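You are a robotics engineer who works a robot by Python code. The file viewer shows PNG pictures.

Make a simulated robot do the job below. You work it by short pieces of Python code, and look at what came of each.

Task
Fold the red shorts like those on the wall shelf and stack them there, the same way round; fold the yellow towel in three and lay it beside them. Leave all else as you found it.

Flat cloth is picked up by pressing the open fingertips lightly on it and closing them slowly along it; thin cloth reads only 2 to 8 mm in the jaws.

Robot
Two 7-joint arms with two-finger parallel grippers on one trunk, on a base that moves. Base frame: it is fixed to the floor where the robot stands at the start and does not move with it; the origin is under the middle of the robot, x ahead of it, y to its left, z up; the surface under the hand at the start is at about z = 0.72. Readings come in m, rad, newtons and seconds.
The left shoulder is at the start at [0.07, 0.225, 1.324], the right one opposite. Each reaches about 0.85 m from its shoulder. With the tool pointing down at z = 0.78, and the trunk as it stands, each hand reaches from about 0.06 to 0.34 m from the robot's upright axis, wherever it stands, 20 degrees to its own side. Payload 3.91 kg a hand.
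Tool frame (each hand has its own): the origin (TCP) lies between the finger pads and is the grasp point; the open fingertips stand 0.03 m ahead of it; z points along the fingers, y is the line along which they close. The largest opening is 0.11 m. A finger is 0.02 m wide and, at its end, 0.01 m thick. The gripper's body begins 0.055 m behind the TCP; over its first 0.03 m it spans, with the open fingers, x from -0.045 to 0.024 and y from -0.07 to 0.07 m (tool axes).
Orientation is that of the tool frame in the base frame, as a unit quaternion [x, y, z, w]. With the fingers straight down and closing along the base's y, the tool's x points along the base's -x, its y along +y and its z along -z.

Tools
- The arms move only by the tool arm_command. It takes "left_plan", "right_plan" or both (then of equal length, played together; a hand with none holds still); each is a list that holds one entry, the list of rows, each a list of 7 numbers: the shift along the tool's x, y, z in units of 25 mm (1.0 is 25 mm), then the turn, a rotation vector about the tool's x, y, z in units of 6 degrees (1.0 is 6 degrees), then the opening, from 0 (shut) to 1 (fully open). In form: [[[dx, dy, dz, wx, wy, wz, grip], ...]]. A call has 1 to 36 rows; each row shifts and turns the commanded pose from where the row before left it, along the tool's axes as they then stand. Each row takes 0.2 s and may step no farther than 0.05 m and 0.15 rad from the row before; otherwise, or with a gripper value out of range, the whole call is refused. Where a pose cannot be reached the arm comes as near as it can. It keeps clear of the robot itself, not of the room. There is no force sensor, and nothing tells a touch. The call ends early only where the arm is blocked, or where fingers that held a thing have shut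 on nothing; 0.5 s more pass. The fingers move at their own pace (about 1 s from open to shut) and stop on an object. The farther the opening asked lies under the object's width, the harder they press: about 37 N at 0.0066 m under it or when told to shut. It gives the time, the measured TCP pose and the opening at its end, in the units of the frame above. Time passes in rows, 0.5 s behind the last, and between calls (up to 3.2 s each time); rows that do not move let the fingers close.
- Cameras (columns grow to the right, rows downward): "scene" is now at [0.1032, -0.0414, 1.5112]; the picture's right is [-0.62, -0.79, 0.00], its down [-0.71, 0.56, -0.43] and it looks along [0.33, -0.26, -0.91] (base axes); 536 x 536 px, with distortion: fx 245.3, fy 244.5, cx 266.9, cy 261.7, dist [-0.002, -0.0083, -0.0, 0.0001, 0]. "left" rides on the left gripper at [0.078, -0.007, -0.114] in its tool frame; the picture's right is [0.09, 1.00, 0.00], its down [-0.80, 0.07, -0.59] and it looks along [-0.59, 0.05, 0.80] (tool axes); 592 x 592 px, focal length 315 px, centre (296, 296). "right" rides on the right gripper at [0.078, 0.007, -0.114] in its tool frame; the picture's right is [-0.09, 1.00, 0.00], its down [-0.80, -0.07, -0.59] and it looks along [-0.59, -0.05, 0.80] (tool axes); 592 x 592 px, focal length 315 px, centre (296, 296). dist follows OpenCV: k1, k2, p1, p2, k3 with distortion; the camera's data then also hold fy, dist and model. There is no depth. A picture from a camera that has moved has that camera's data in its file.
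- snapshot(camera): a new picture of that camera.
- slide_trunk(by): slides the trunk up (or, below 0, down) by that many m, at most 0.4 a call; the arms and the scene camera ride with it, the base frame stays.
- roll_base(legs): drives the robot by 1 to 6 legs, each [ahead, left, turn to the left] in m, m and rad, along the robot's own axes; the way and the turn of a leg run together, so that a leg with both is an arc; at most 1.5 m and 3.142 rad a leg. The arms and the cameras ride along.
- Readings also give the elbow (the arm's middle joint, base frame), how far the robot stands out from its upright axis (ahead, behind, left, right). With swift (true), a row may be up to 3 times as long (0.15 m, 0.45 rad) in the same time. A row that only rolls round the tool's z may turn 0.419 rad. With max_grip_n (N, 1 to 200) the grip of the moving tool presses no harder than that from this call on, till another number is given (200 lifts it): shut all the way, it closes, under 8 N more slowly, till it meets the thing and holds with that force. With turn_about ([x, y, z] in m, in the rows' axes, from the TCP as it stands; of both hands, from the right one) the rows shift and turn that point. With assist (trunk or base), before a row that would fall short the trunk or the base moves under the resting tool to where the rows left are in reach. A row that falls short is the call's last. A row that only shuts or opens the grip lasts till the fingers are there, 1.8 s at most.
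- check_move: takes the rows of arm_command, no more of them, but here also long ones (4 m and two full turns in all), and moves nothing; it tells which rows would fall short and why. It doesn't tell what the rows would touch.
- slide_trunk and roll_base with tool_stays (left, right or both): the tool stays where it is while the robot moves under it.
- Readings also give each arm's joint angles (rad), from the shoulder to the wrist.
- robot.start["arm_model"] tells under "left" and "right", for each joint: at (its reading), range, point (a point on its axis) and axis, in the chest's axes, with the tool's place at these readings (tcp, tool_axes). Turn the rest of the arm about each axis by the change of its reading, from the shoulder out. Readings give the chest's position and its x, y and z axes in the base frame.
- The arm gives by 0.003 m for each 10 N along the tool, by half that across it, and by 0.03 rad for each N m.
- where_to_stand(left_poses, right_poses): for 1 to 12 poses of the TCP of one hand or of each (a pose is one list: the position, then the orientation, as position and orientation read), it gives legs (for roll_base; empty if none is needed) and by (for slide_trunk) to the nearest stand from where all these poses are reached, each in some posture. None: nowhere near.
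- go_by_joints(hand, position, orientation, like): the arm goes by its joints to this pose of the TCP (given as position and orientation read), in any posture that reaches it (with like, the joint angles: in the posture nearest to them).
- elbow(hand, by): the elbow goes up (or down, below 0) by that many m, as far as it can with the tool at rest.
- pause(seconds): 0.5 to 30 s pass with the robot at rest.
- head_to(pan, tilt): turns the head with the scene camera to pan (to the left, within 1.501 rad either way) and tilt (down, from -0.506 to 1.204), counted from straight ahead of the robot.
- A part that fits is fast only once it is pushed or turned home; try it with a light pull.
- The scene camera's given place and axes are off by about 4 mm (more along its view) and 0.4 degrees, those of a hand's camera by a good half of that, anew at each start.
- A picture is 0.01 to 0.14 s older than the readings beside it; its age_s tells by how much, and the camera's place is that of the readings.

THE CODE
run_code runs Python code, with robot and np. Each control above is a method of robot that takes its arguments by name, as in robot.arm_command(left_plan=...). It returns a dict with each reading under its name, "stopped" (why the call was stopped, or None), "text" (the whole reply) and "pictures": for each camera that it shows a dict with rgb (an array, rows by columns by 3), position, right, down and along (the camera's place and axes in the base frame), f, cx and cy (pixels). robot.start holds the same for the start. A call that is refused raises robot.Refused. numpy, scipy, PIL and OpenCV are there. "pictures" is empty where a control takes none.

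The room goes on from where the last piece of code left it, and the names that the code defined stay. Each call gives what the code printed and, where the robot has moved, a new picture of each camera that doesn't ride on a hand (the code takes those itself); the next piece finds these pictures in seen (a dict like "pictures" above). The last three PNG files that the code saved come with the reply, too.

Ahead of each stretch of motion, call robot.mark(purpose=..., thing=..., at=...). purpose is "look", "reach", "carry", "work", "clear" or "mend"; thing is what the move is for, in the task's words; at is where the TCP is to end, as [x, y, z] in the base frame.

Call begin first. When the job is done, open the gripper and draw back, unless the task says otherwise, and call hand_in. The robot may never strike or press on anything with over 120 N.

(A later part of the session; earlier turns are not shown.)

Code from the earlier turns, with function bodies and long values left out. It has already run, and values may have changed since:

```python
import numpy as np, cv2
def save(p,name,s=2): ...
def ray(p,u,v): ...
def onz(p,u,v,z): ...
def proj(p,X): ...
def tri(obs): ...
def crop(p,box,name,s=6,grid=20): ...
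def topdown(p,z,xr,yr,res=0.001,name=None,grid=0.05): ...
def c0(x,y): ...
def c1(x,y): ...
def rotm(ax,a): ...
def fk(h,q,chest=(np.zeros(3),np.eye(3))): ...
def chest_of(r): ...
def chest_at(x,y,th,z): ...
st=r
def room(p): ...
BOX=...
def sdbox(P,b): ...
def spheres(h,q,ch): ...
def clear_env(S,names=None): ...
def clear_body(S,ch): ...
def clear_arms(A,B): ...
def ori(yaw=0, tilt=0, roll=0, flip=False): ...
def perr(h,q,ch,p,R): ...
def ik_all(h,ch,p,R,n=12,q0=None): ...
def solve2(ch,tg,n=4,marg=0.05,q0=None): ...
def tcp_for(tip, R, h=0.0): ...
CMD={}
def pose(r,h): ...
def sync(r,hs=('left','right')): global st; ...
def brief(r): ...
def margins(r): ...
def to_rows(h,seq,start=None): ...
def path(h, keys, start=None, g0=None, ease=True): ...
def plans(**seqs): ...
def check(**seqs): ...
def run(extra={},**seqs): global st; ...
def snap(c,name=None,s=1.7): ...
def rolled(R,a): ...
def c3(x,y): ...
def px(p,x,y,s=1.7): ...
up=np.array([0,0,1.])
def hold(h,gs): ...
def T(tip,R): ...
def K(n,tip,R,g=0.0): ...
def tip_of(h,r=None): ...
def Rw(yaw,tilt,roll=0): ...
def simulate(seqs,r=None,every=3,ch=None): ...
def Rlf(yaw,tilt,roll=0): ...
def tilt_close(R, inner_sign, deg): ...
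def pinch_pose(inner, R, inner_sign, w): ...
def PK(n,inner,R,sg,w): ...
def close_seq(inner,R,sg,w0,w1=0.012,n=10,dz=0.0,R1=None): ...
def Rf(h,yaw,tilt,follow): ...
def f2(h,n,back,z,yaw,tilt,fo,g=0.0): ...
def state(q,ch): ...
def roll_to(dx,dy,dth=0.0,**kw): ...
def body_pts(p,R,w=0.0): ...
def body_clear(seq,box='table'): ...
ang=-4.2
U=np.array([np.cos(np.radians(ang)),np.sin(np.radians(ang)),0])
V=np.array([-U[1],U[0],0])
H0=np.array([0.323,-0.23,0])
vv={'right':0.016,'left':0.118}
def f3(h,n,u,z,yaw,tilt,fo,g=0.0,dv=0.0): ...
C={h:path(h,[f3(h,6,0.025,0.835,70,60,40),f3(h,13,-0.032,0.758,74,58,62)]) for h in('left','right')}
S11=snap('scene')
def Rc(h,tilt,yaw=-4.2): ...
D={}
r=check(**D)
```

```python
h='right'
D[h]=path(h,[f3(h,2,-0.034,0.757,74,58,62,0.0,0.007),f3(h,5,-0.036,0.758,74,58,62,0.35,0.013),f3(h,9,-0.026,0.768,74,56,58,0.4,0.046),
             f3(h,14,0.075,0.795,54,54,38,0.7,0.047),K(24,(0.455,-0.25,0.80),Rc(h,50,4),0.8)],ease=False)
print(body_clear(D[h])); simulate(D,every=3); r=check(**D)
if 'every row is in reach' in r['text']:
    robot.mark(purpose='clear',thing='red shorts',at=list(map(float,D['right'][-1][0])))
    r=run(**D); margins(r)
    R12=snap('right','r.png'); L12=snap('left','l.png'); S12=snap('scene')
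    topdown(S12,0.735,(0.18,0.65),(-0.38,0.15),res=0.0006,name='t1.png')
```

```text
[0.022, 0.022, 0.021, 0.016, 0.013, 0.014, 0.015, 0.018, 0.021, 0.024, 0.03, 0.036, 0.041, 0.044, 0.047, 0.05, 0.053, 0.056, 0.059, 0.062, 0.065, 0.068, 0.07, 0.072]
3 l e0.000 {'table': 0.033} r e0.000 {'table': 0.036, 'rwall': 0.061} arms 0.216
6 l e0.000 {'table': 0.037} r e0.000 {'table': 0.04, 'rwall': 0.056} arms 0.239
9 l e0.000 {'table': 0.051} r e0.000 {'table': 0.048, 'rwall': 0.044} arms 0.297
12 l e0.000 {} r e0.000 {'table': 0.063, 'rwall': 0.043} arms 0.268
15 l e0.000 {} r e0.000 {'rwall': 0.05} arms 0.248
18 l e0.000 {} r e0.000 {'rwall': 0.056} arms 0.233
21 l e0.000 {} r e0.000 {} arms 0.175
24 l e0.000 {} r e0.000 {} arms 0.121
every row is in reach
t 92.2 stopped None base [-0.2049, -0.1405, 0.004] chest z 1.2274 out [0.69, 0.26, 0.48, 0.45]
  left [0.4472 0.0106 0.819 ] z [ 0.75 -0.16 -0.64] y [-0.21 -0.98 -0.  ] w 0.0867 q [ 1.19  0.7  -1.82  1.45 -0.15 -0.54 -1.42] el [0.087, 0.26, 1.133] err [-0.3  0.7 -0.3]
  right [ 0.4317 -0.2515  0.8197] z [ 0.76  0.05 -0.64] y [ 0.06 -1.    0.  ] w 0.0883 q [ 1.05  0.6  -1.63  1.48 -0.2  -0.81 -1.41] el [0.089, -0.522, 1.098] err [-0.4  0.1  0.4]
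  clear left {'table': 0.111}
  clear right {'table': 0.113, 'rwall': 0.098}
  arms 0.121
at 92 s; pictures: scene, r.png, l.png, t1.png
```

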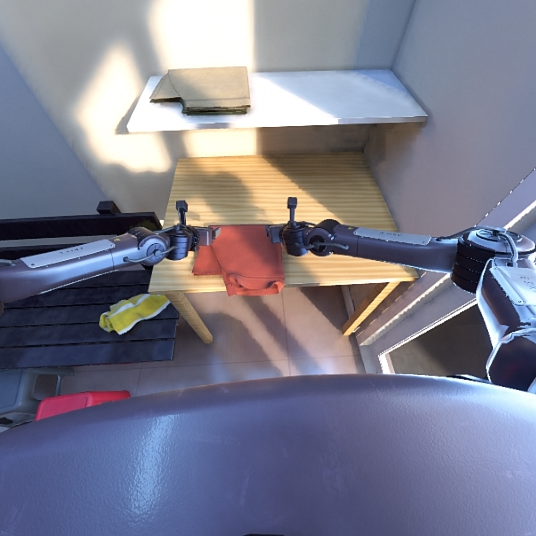

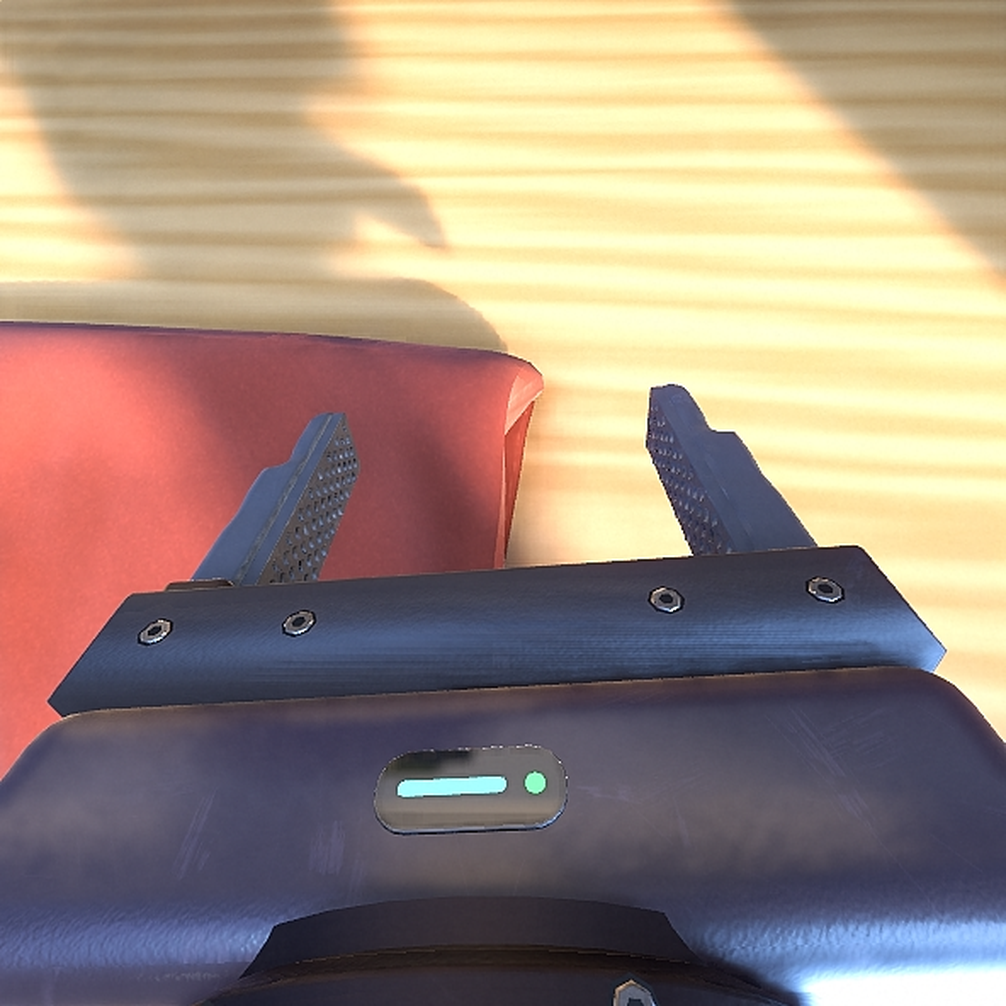

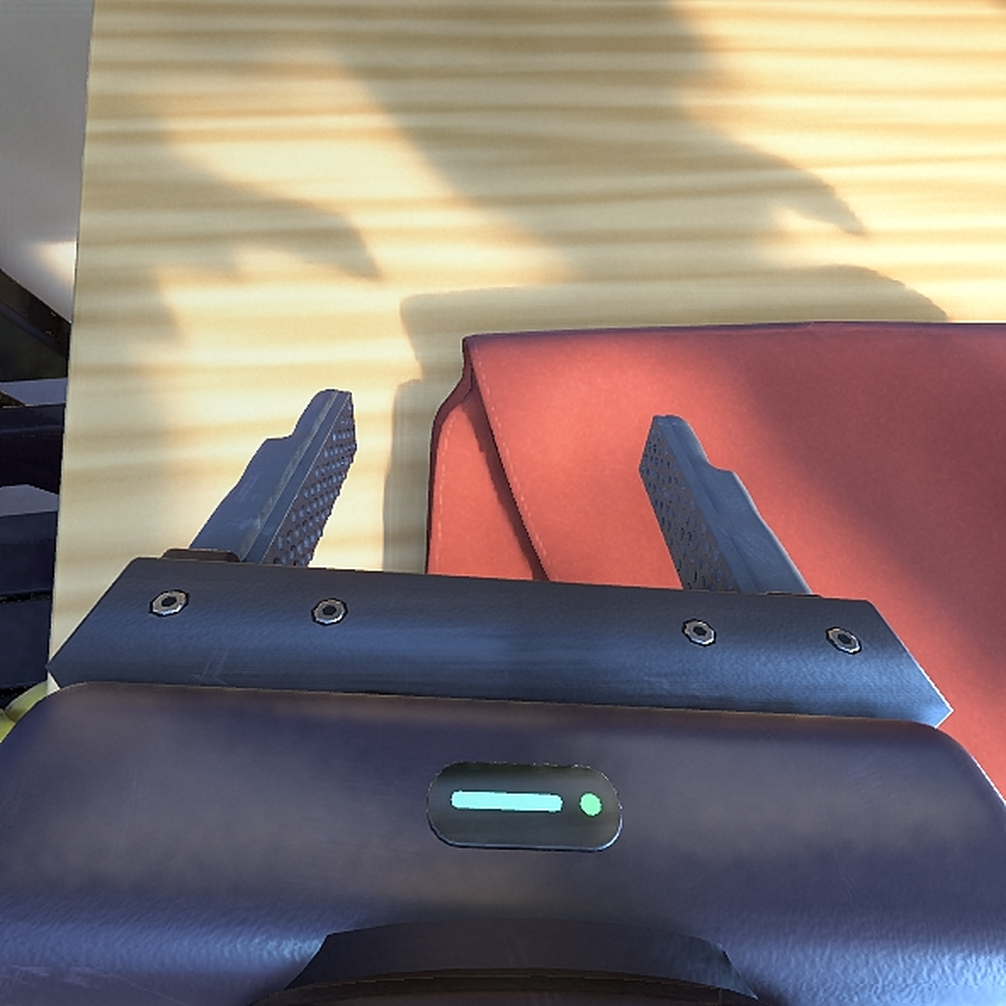

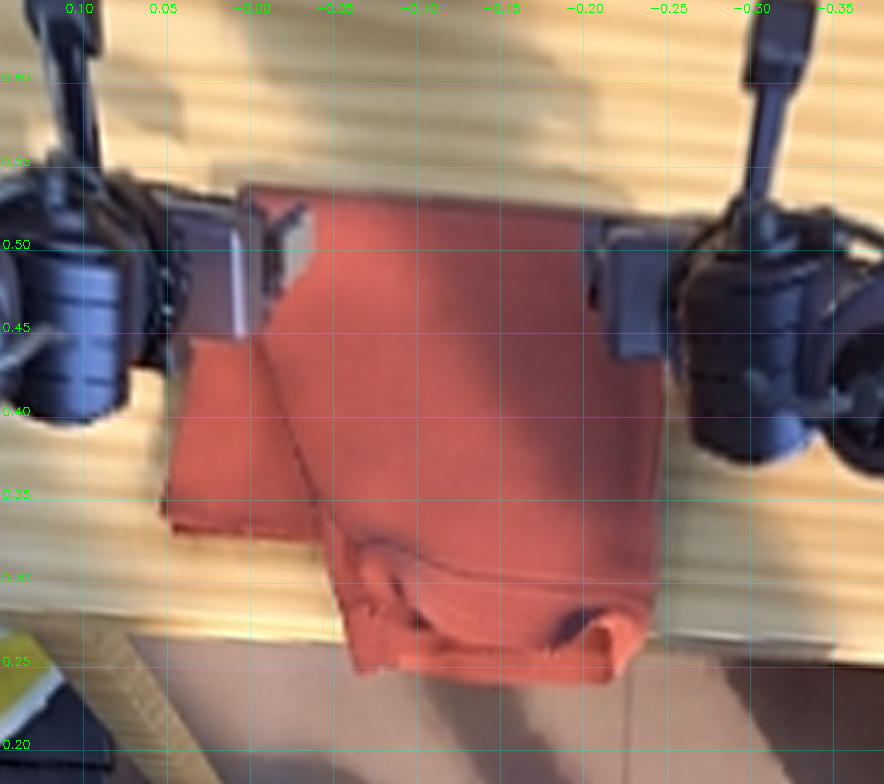

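```python
for nm,p,pts in(('L',L12,[(467,338),(463,372),(435,420),(427,570),(478,385),(545,575),(700,325)]),('R',R12,[(540,375),(505,352),(505,430),(497,565),(507,563),(200,330)])):
    for u,v in pts: print(nm,(u,v),onz(*px(p,u,v),0.725),onz(*px(p,u,v),0.74))
print('shadow',onz(*px(L12,402,299),0.72),onz(*px(L12,760,268),0.72),onz(*px(R12,300,280),0.72))
# check the whole carry from a closer stand
for (bx,by,cz) in [(0.08,-0.17,1.28),(0.10,-0.18,1.25),(0.06,-0.15,1.25)]:
    ch=chest_at(bx,by,0,cz)
    for tl in (55,62):
        Rr_=Rc('right',tl,-2+6); Rl_=Rc('left',tl,-2-6)
        tg={'right':(T([0.915,-0.135,1.09],Rr_),Rr_),'left':(T([0.925,0.06,1.09],Rl_),Rl_)}
        x,info=solve2(ch,tg,n=1,marg=0.01,q0=np.r_[st['right_joint angles'],st['left_joint angles']]); print(bx,by,cz,tl,x.round(2),{k:(v['err'] if k!='arms' else v) for k,v in info.items()})
```

```text
L (467, 338) [0.5447 0.0052 0.725 ] [0.5359 0.0064 0.74  ]
L (463, 372) [0.5277 0.0095 0.725 ] [0.5201 0.0104 0.74  ]
L (435, 420) [0.5059 0.0252 0.725 ] [0.4997 0.0251 0.74  ]
L (427, 570) [0.4396 0.037  0.725 ] [0.4378 0.0361 0.74  ]
L (478, 385) [0.5204 0.0035 0.725 ] [0.5133 0.0049 0.74  ]
L (545, 575) [ 0.4301 -0.0121  0.725 ] [ 0.4289 -0.0097  0.74  ]
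L (700, 325) [ 0.5384 -0.1084  0.725 ] [ 0.5301 -0.0996  0.74  ]
R (540, 375) [ 0.5096 -0.2621  0.725 ] [ 0.502 -0.262  0.74 ]
R (505, 352) [ 0.5217 -0.2459  0.725 ] [ 0.5133 -0.2469  0.74  ]
R (505, 430) [ 0.483  -0.2461  0.725 ] [ 0.4772 -0.2471  0.74  ]
R (497, 565) [ 0.4222 -0.243   0.725 ] [ 0.4204 -0.2442  0.74  ]
R (507, 563) [ 0.4231 -0.2473  0.725 ] [ 0.4212 -0.2482  0.74  ]
R (200, 330) [ 0.5382 -0.0953  0.725 ] [ 0.5287 -0.1063  0.74  ]
shadow [0.572  0.0331 0.72  ] [ 0.5697 -0.151   0.72  ] [ 0.568  -0.1408  0.72  ]
0.08 -0.17 1.28 55 [ 1.45 -0.12 -1.3   0.5  -0.57 -0.61 -1.53  1.45  0.53 -1.38  0.89 -0.63
 -0.27 -1.59] {'right': 0.0, 'left': 0.0, 'arms': 0.055}
0.08 -0.17 1.28 62 [ 1.37 -0.02 -1.34  0.7  -0.39 -0.69 -1.57  1.39  0.61 -1.41  1.02 -0.44
 -0.3  -1.59] {'right': 0.0, 'left': 0.0, 'arms': 0.056}
0.1 -0.18 1.25 55 [ 1.45 -0.06 -1.23  0.68 -0.65 -0.74 -1.49  1.46  0.63 -1.33  1.04 -0.71
 -0.32 -1.56] {'right': 0.0, 'left': 0.0, 'arms': 0.055}
0.1 -0.18 1.25 62 [ 1.41  0.03 -1.32  0.85 -0.49 -0.78 -1.49  1.41  0.7  -1.37  1.16 -0.51
 -0.34 -1.56] {'right': 0.0, 'left': 0.0, 'arms': 0.056}
0.06 -0.15 1.25 55 [ 1.49 -0.17 -1.13  0.34 -0.53 -0.6  -1.74  1.53  0.41 -1.41  0.72 -0.67
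 -0.22 -1.58] {'right': 0.0, 'left': 0.0, 'arms': 0.055}
0.06 -0.15 1.25 62 [ 1.42 -0.04 -1.29  0.6  -0.43 -0.63 -1.62  1.44  0.5  -1.37  0.89 -0.5
 -0.29 -1.61] {'right': 0.0, 'left': 0.0, 'arms': 0.056}
at 92 s; pictures: none, as the robot has not moved
```

```python
SG={'right':-1,'left':1}   # flipped hands: sign of tool y that points to the inner finger
Rb_={'right':ori(1,46,0,True),'left':ori(-10,46,0,True)}
IN={'right':np.array([0.495,-0.207,0.7262]),'left':np.array([0.510,-0.036,0.7262])}
def rollw(w): return min(15,np.degrees(np.arcsin(0.0072/(w+0.006))))
E={}
for h in IN:
    R_=tilt_close(Rb_[h],SG[h],rollw(0.084))
    E[h]=path(h,[PK(5,IN[h]+np.array([-0.004,0,0.03]),R_,SG[h],0.084),PK(10,IN[h],R_,SG[h],0.084)])
    print(h,IN[h]-R_[:,1]*SG[h]*0.084,body_clear(E[h])[-3:])
simulate(E,every=5); r=check(**E)
if 'every row is in reach' in r['text']:
    robot.mark(purpose='reach',thing='red shorts',at=list(map(float,E['right'][-1][0])))
    r=run(**E); margins(r)
    R12=snap('right','r.png'); L12=snap('left','l.png')
```

```text
right [ 0.4965 -0.2907  0.7195] [0.007, 0.002, -0.001]
left [0.5245 0.0465 0.7195] [0.007, 0.002, -0.001]
5 r e0.000 {} l e0.000 {} arms 0.122
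10 r e0.000 {'table': 0.043} l e0.000 {'table': 0.043} arms 0.122
every row is in reach
t 94.4 stopped None base [-0.2049, -0.1405, 0.004] chest z 1.2276 out [0.75, 0.26, 0.4, 0.39]
  left [0.5034 0.01   0.753 ] z [ 0.7  -0.18 -0.69] y [-0.17 -0.98  0.08] w 0.084 q [ 1.09  0.43 -1.76  0.92 -0.17 -0.26 -1.38] el [0.111, 0.189, 1.094] err [0.2 0.  2.2]
  right [ 0.481  -0.2503  0.753 ] z [ 0.72  0.08 -0.69] y [ 0.03 -1.   -0.08] w 0.0853 q [ 0.99  0.38 -1.6   1.02 -0.19 -0.55 -1.39] el [0.102, -0.462, 1.07] err [-0.1  1.1  2.2]
  clear left {'table': 0.046, 'benchback': 0.147}
  clear right {'table': 0.047}
  arms 0.122
at 95 s; pictures: scene, r.png, l.png
```

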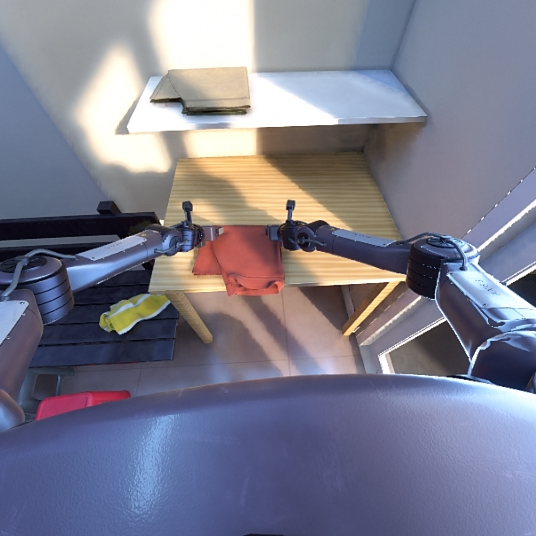

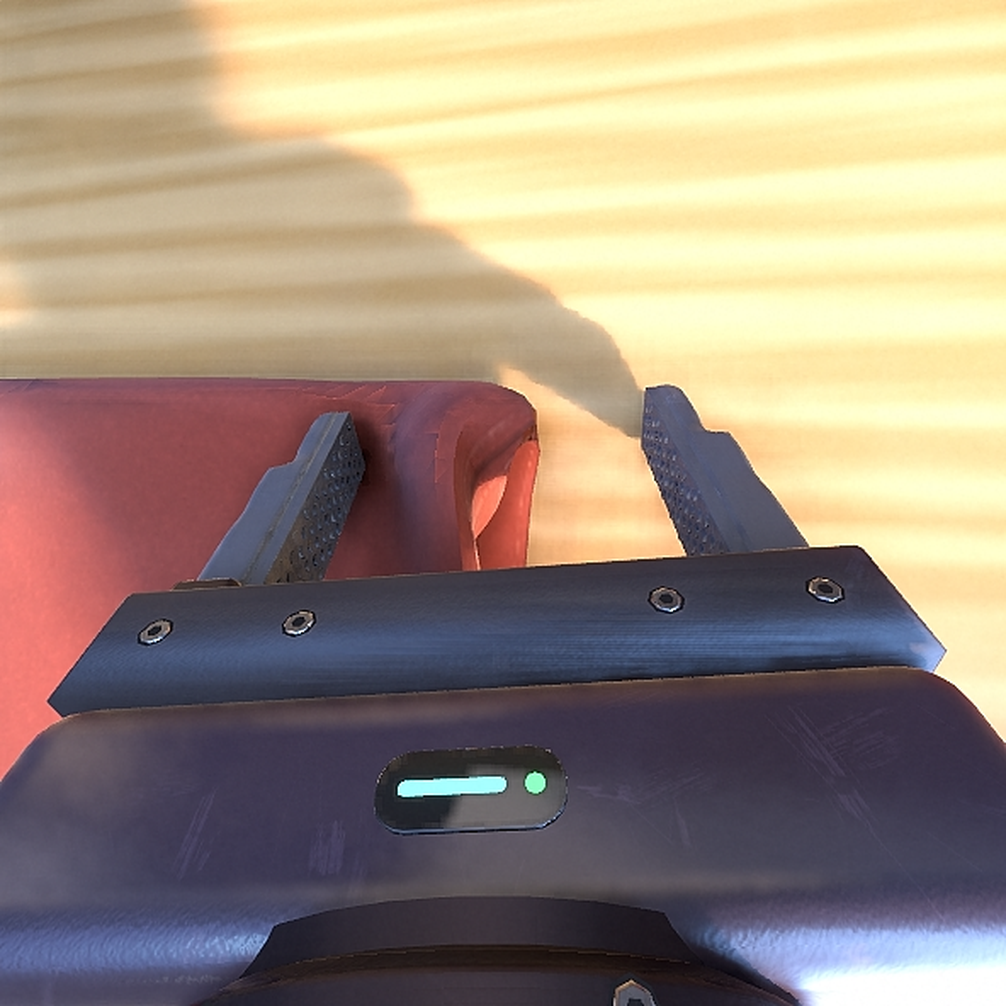

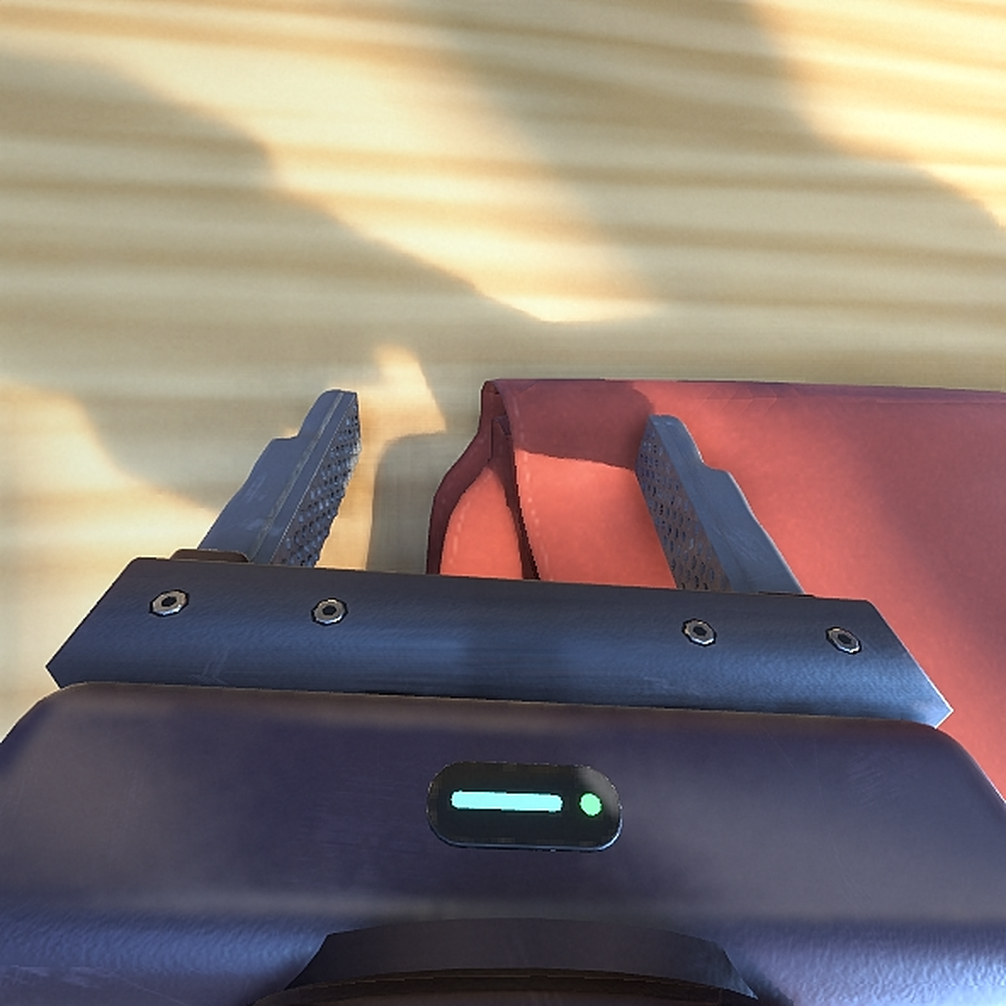

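```python
def close2(h,inner,Rb,sg,w0,w1,n,rollf):
    ws=np.linspace(w0,w1,n+1); seq=[]
    for i in range(n+1):
        R_=tilt_close(Rb,sg,rollf(ws[i])); seq.append((pinch_pose(np.array(inner),R_,sg,ws[i]),R_,ws[i+1]/0.11 if i<n else 0.0))
    seq.append((seq[-1][0],seq[-1][1],0.0)); return seq
F={h:close2(h,IN[h]-0.0005*up,Rb_[h],SG[h],0.084,0.016,11,rollw) for h in IN}
for h in F: print(body_clear(F[h]))
r=check(**F)
if 'every row is in reach' in r['text']:
    robot.mark(purpose='work',thing='red shorts',at=list(map(float,F['right'][-1][0])))
    r=run(**F); margins(r)
    R12=snap('right','r.png'); L12=snap('left','l.png')
```

```text
[-0.002, -0.002, -0.002, -0.002, -0.002, -0.002, -0.002, -0.002, -0.002, -0.002, -0.002, 0.001, 0.001]
[-0.002, -0.002, -0.002, -0.002, -0.002, -0.002, -0.002, -0.002, -0.002, -0.002, -0.002, 0.001, 0.001]
every row is in reach
t 97.9 stopped None base [-0.2049, -0.1405, 0.004] chest z 1.2275 out [0.73, 0.26, 0.4, 0.38]
  left [ 0.4991 -0.0175  0.7538] z [ 0.68 -0.3  -0.67] y [-0.16 -0.95  0.26] w 0.0073 q [ 1.05  0.42 -1.7   0.91 -0.15 -0.16 -1.31] el [0.107, 0.186, 1.085] err [0.9 1.2 3.1]
  right [ 0.4813 -0.2229  0.7536] z [ 0.72  0.19 -0.67] y [ 0.01 -0.97 -0.26] w 0.0089 q [ 0.95  0.36 -1.54  1.   -0.15 -0.45 -1.33] el [0.098, -0.456, 1.06] err [ 0.7 -0.7  2.9]
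  clear left {'table': 0.038}
  clear right {'table': 0.038}
  arms 0.087
at 98 s; pictures: scene, r.png, l.png
```

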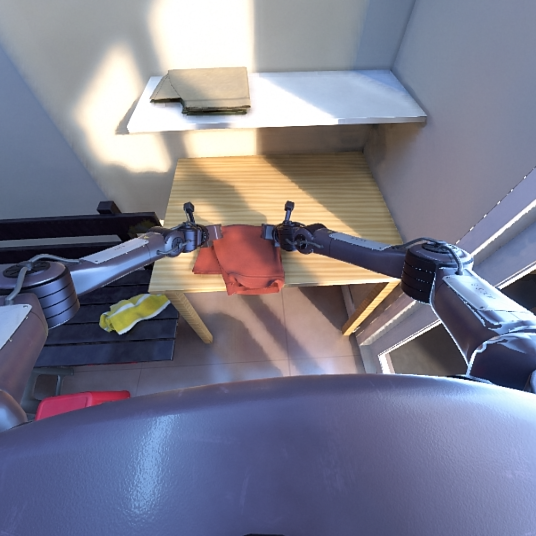

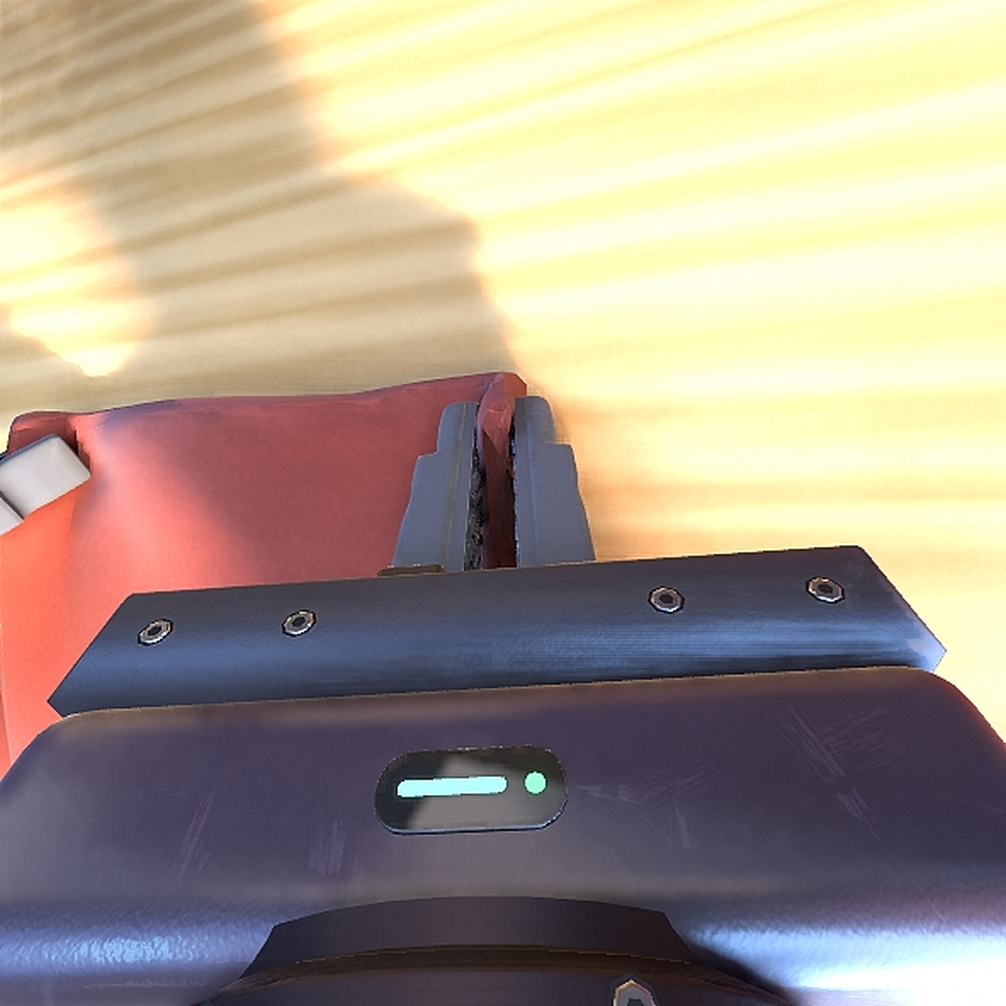

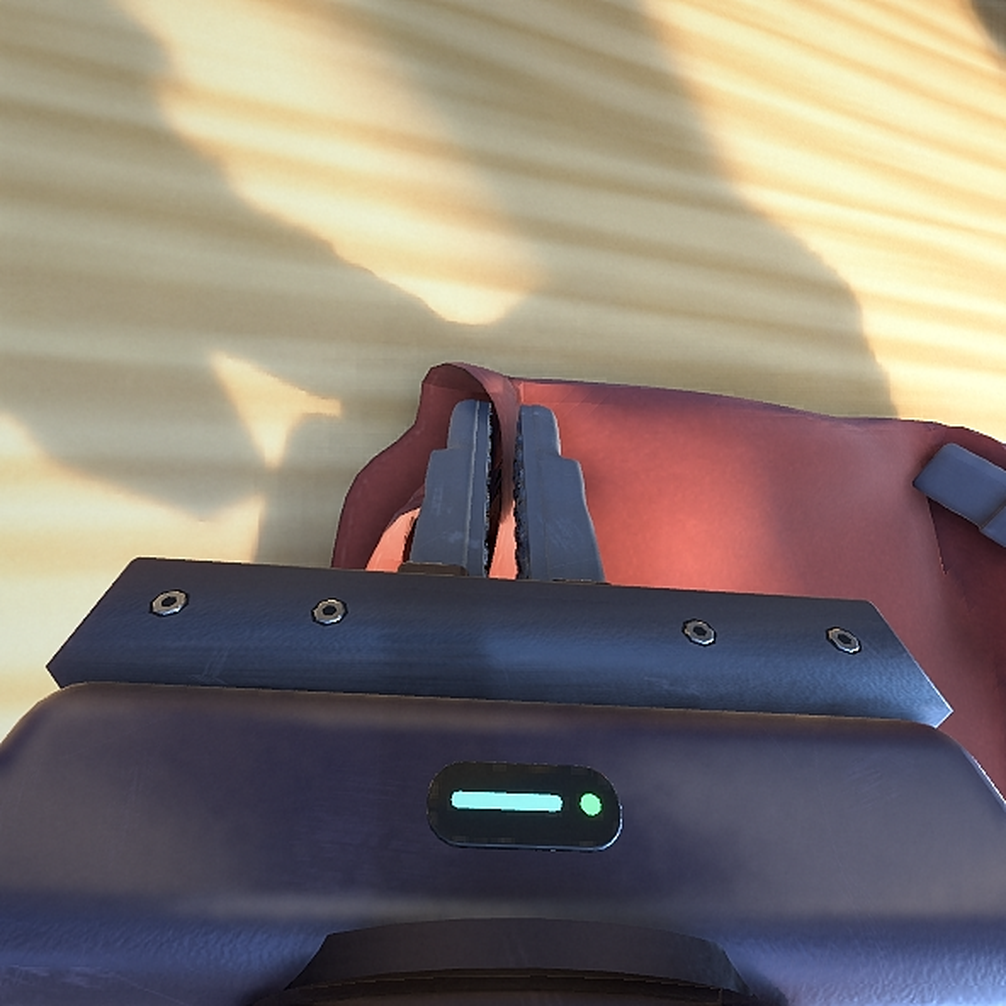

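```python
crop(L12,(190,200,360,345),'c0.png',7); crop(R12,(240,205,360,345),'c1.png',7)
```

```text
at 98 s; pictures: c0.png, c1.png
```

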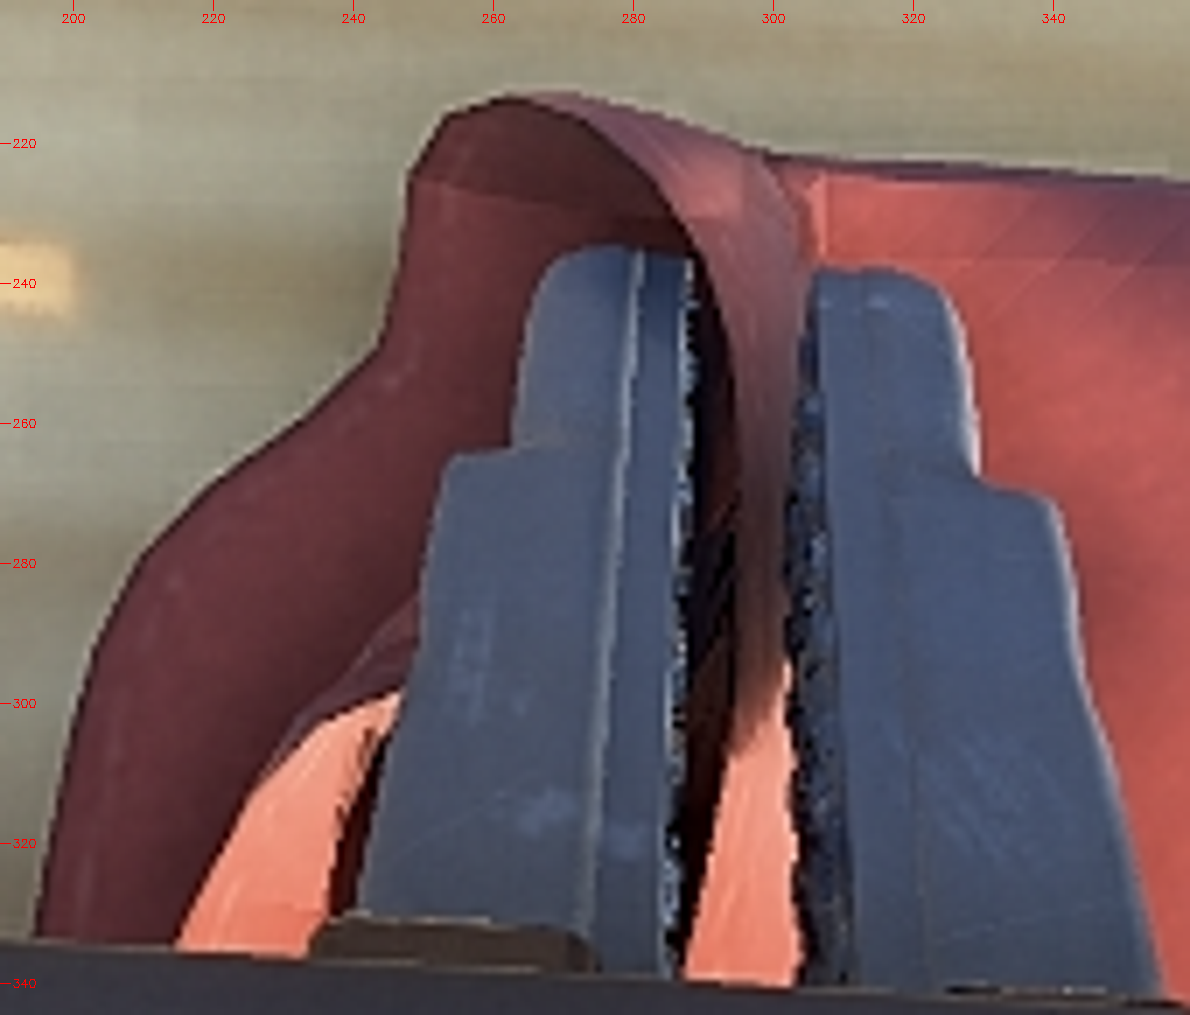

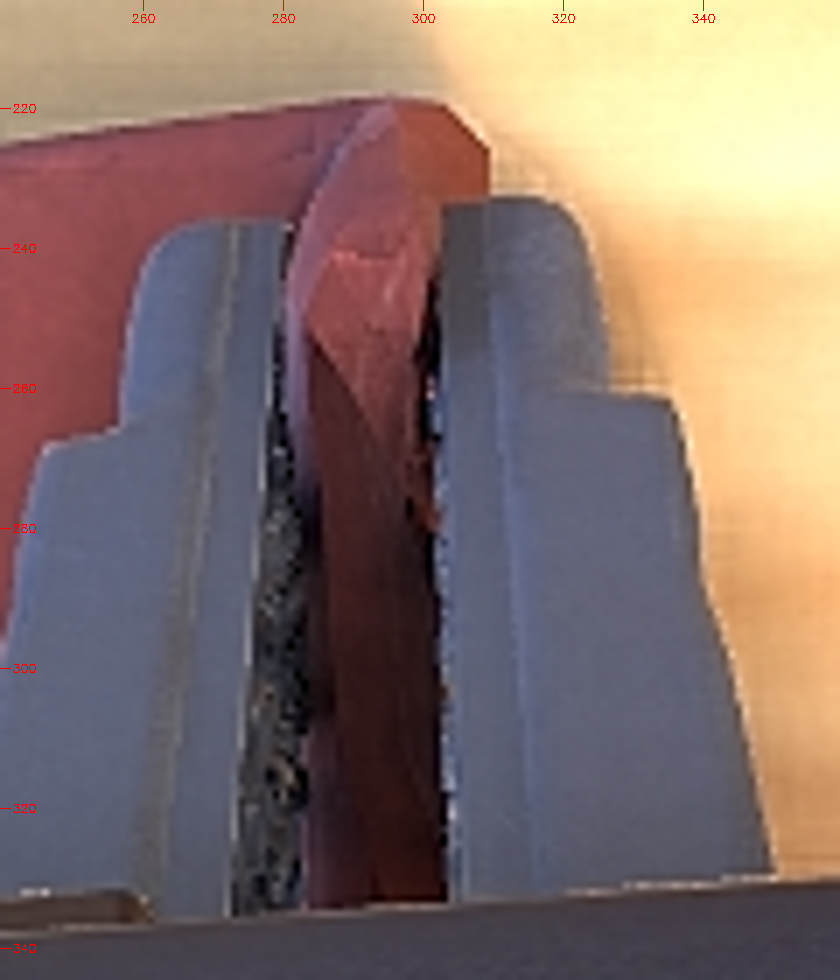

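```python
tR,tL=tip_of('right'),tip_of('left'); print(tR,tL,np.linalg.norm(tR-tL))
print('leg',onz(S11,209,341,0.0),onz(S11,346,333,0.0))
def Rk(h,tilt,roll,yaw0=-4.2):
    return tilt_close(ori(yaw0+(5.2 if h=='right' else -5.8),tilt,0,True),SG[h],roll)
SEP=np.linalg.norm((tL-tR)[:2])
def pair(h,cx,cy,z,ang,sep=None):
    a=np.radians(ang); s=(1 if h=='left' else -1)*(sep or SEP)/2
    return np.array([cx-np.sin(a)*s,cy+np.cos(a)*s,z])
c0_=(tR+tL)/2; a0=np.degrees(np.arctan2(-(tL-tR)[0],(tL-tR)[1])); print(c0_,a0)
G={h:path(h,[K(5,pair(h,0.505,-0.121,0.79,a0),Rk(h,52,15)),K(14,pair(h,0.495,-0.105,0.98,-4.5),Rk(h,66,13,-3.7)),K(25,pair(h,0.505,-0.03,1.185,-3.4),Rk(h,68,12,-2.6))]) for h in SG}
simulate(G,every=4); r=check(**G)
if 'every row is in reach' in r['text']:
    robot.mark(purpose='carry',thing='red shorts',at=list(map(float,G['right'][-1][0])))
    r=run(**G); margins(r)
    R13=snap('right','r.png'); L13=snap('left','l.png'); S13=snap('scene','s1.png',2)
```

```text
[ 0.5029 -0.2173  0.7336] [ 0.5196 -0.0264  0.7338] 0.19162653028612148
leg [0.3207 0.1418 0.    ] [ 0.2894 -0.6493 -0.    ]
[ 0.5113 -0.1218  0.7337] -4.988629820958042
4 r e0.000 {'table': 0.058} l e0.000 {'table': 0.058} arms 0.085
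8 r e0.000 {} l e0.000 {} arms 0.082
12 r e0.000 {} l e0.000 {} arms 0.074
16 r e0.000 {} l e0.000 {} arms 0.069
20 r e0.000 {} l e0.000 {} arms 0.068
24 r e0.000 {} l e0.000 {} arms 0.067
25 r e0.000 {} l e0.000 {} arms 0.067
every row is in reach
t 104.1 stopped None base [-0.2049, -0.1405, 0.004] chest z 1.2278 out [0.72, 0.26, 0.55, 0.37]
  left [0.4833 0.0718 1.196 ] z [ 0.91 -0.21 -0.36] y [-0.14 -0.97  0.21] w 0.0041 q [ 1.56  1.03 -1.32  1.77 -0.67 -0.45 -1.11] el [0.036, 0.328, 1.231] err [-0.2 -0.2  0. ]
  right [ 0.471  -0.1285  1.1955] z [ 0.92  0.12 -0.37] y [ 0.04 -0.98 -0.21] w 0.0076 q [ 1.24  0.28 -0.91  1.59 -0.8  -1.18 -1.26] el [0.145, -0.436, 1.143] err [-0.6  0.7 -0.5]
  clear left {}
  clear right {}
  arms 0.067
at 105 s; pictures: scene, r.png, l.png, s1.png
```

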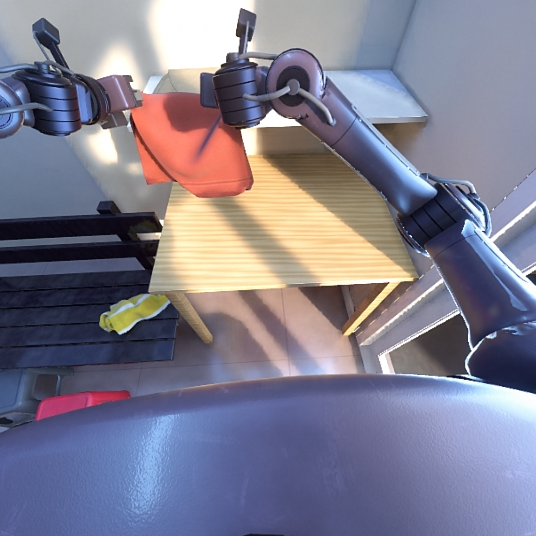

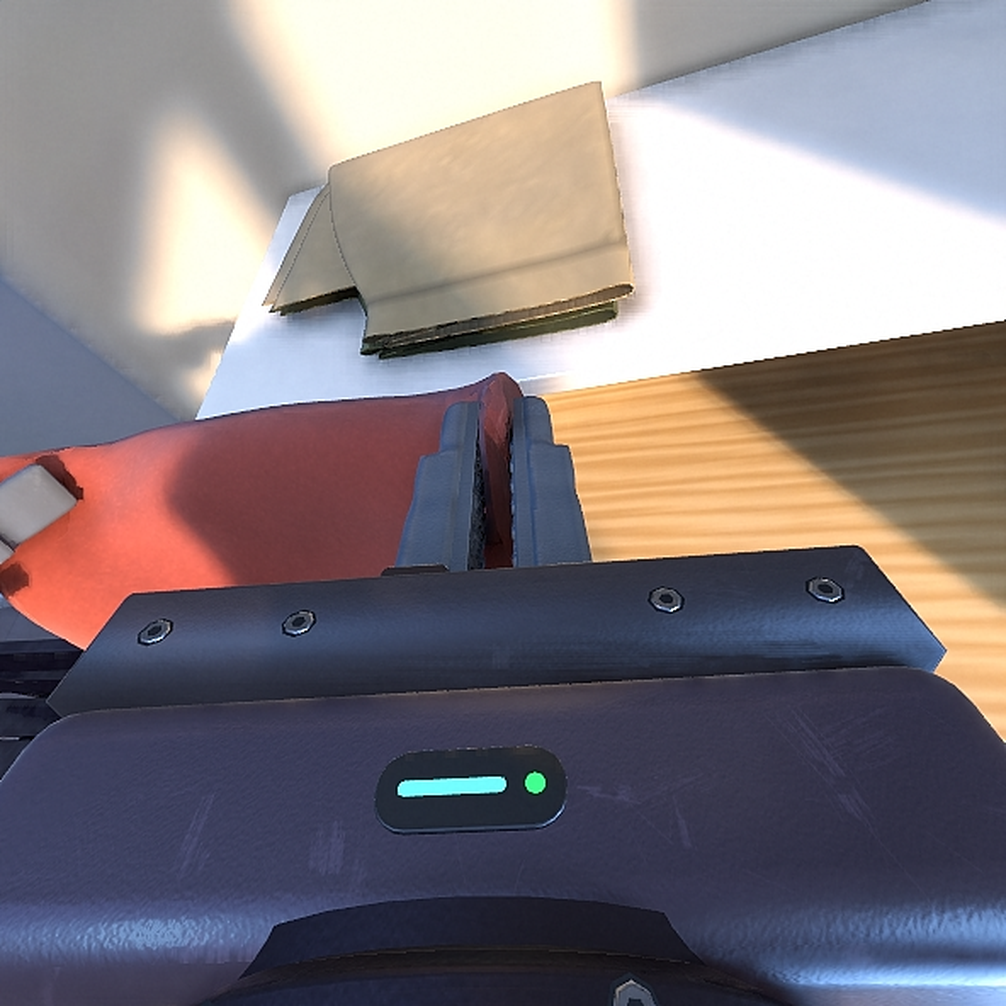

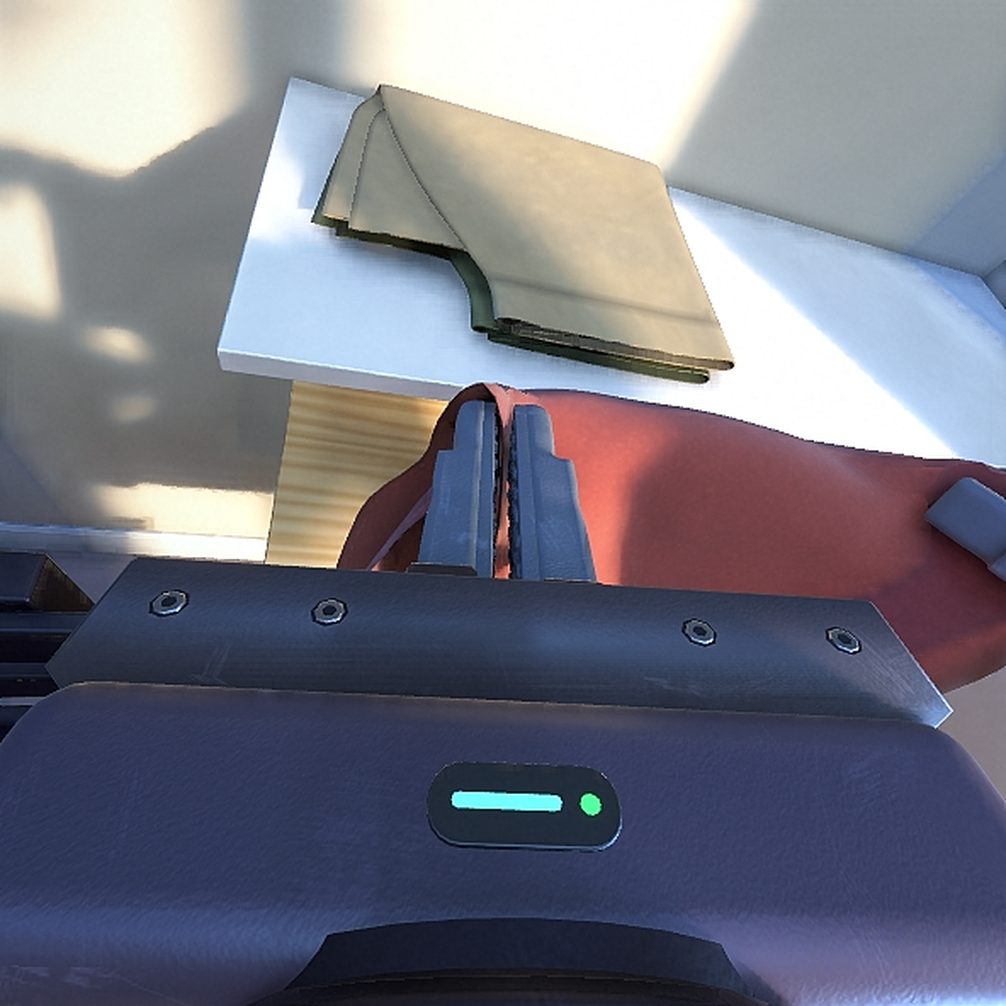

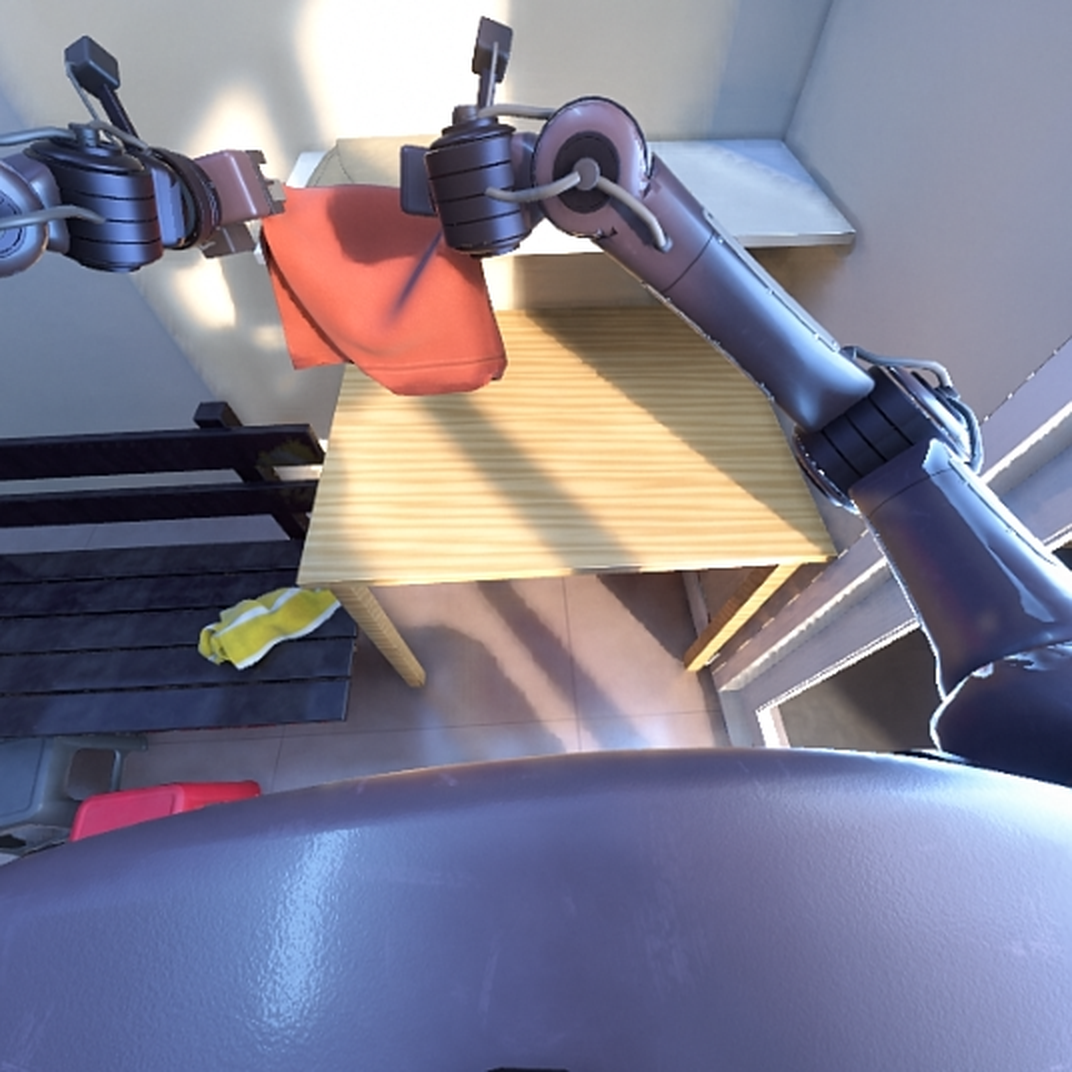

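```python
for k,(a,b) in {'BL':((380,85),(330,167)),'BR':((660,165),(601,81)),'FR':((734,363),(633,285)),'waistL':((495,317),(366,337)),'hem':((349,228),(271,309)),'shelfBL':((292,77),(289,196))}.items():
    print(k,tri([px(L13,*a),px(R13,*b)]))
print('shelf FL',tri([px(L13,218,348),c3(42,632)]),onz(*px(L13,218,348),1.045),'back',onz(*px(R13,925,0),1.045),onz(*px(R13,620,95),1.045),onz(*px(L13,980,275),1.045))
crop(S13,(115,80,270,210),'c0.png',7); crop(L13,(190,215,360,345),'c1.png',6)
```

```text
BL (array([0.9612, 0.0925, 1.0772]), [0.0004150472038464202, 0.00041504720384597746])
BR (array([ 0.9434, -0.1781,  1.0828]), [0.001044107086727602, 0.0010441070867275662])
FR (array([ 0.6871, -0.1757,  1.0739]), [0.000597575257379715, 0.0005975752573797974])
waistL (array([0.6996, 0.0143, 1.0712]), [0.0007332643002308176, 0.0007332643002308649])
hem (array([0.7615, 0.1116, 1.0726]), [0.0003423304289722073, 0.00034233042897227373])
shelfBL (array([0.9907, 0.1665, 1.0514]), [2.8814545111991406e-05, 2.8814545111831327e-05])
shelf FL (array([0.6693, 0.1847, 1.0379]), [0.0015542127183967205, 0.0015542127183966689]) [0.6634 0.1815 1.045 ] back [ 0.9876 -0.4451  1.045 ] [ 0.993  -0.1953  1.045 ] [ 0.9817 -0.7312  1.045 ]
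at 105 s; pictures: c0.png, c1.png
```

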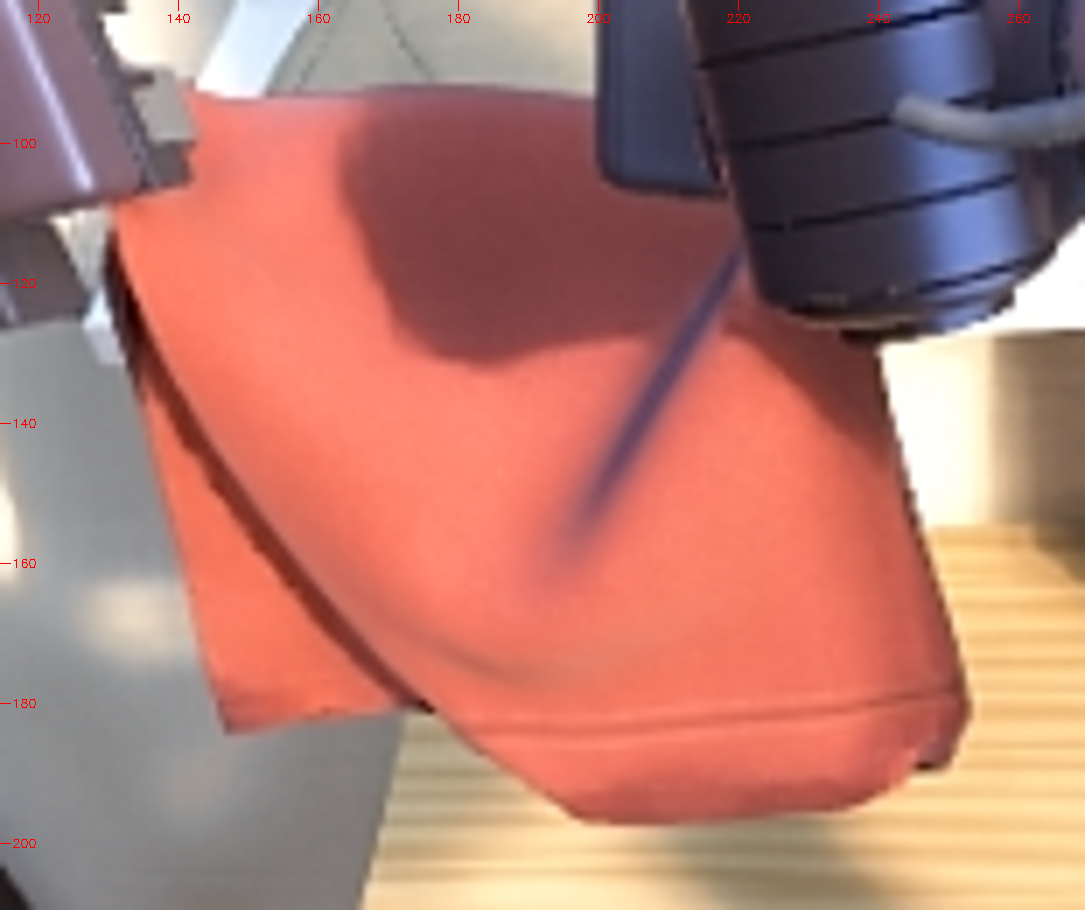

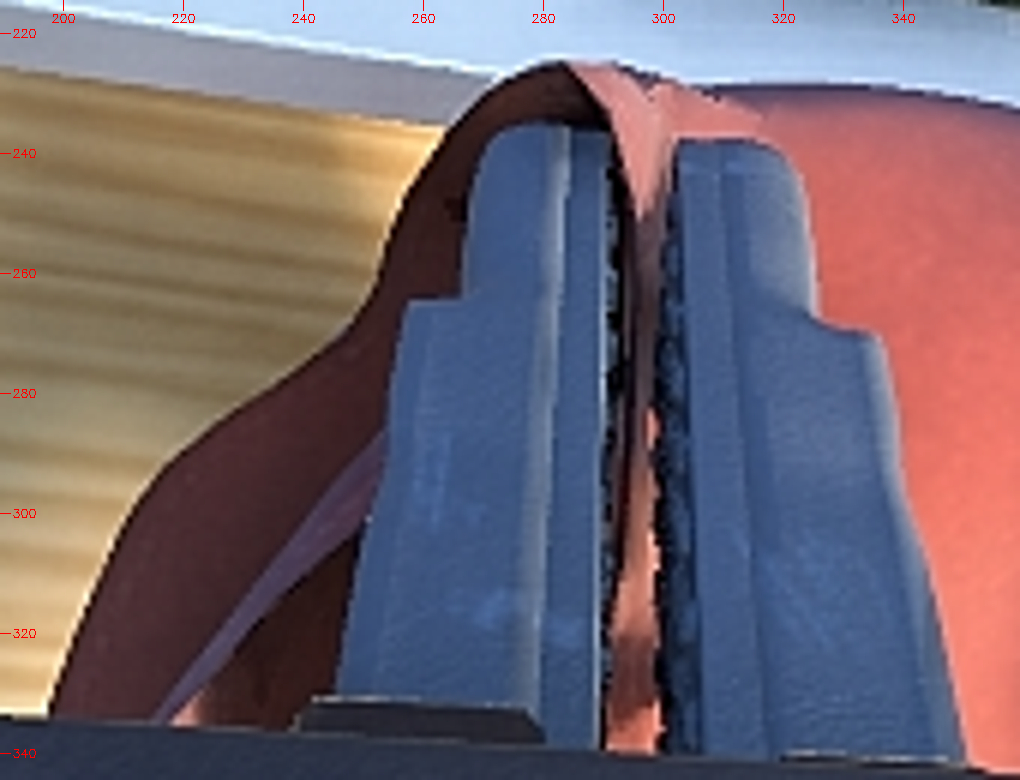

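```python
BOX['stack']=([0.69,-0.145,1.04],[0.96,0.15,1.075])
def lay(h,off=np.zeros(3)):
    return [K(6,pair(h,0.86,-0.038,1.135,-2.8)+off,Rk(h,62,10,-2.5)),K(11,pair(h,0.925,-0.038,1.103,-2.6)+off,Rk(h,55,7,-2.5)),K(14,pair(h,0.944,-0.038,1.092,-2.6)+off,Rk(h,52,6,-2.5))]
for dx,dy in((0.275,-0.008),(0.26,-0.008)):
    off=-np.array([dx,dy,0]); Hs={h:path(h,lay(h,off)) for h in SG}; print(dx); r=check(**Hs)
Hs={h:path(h,lay(h),start=(CMD[h][0]+np.array([0.275,-0.008,0]),CMD[h][1])) for h in SG}
ch=chest_of(st); ch=(ch[0]+np.array([0.275,-0.008,0]),ch[1]); simulate(Hs,ch=ch,every=3)
for h in SG: print(body_clear(Hs[h],'stack')[-3:],body_clear(Hs[h],'bwall')[-3:])
```

```text
0.275
every row is in reach
0.26
right hand would fall short: row 12, 13, 14 (row 12: the arm is stretched; short by 0.005 m and 0.017 rad; no clear posture reaches the last pose from here; it does with the base 0.1 m ahead and 0.0 to the left; with assist the robot looks for a place from which the rows are in reach)
3 r e0.000 {} l e0.000 {} arms 0.067
6 r e0.000 {'stack': 0.064} l e0.000 {'stack': 0.062} arms 0.067
9 r e0.000 {'stack': 0.048} l e0.000 {'stack': 0.047} arms 0.065
12 r e0.000 {'stack': 0.041} l e0.000 {'stack': 0.041} arms 0.063
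14 r e0.001 {'shelf': 0.069, 'stack': 0.04} l e0.000 {'shelf': 0.069, 'stack': 0.039} arms 0.063
[0.012, 0.01, 0.008] [0.036, 0.032, 0.029]
[0.012, 0.01, 0.008] [0.035, 0.03, 0.027]
at 105 s; pictures: scene
```

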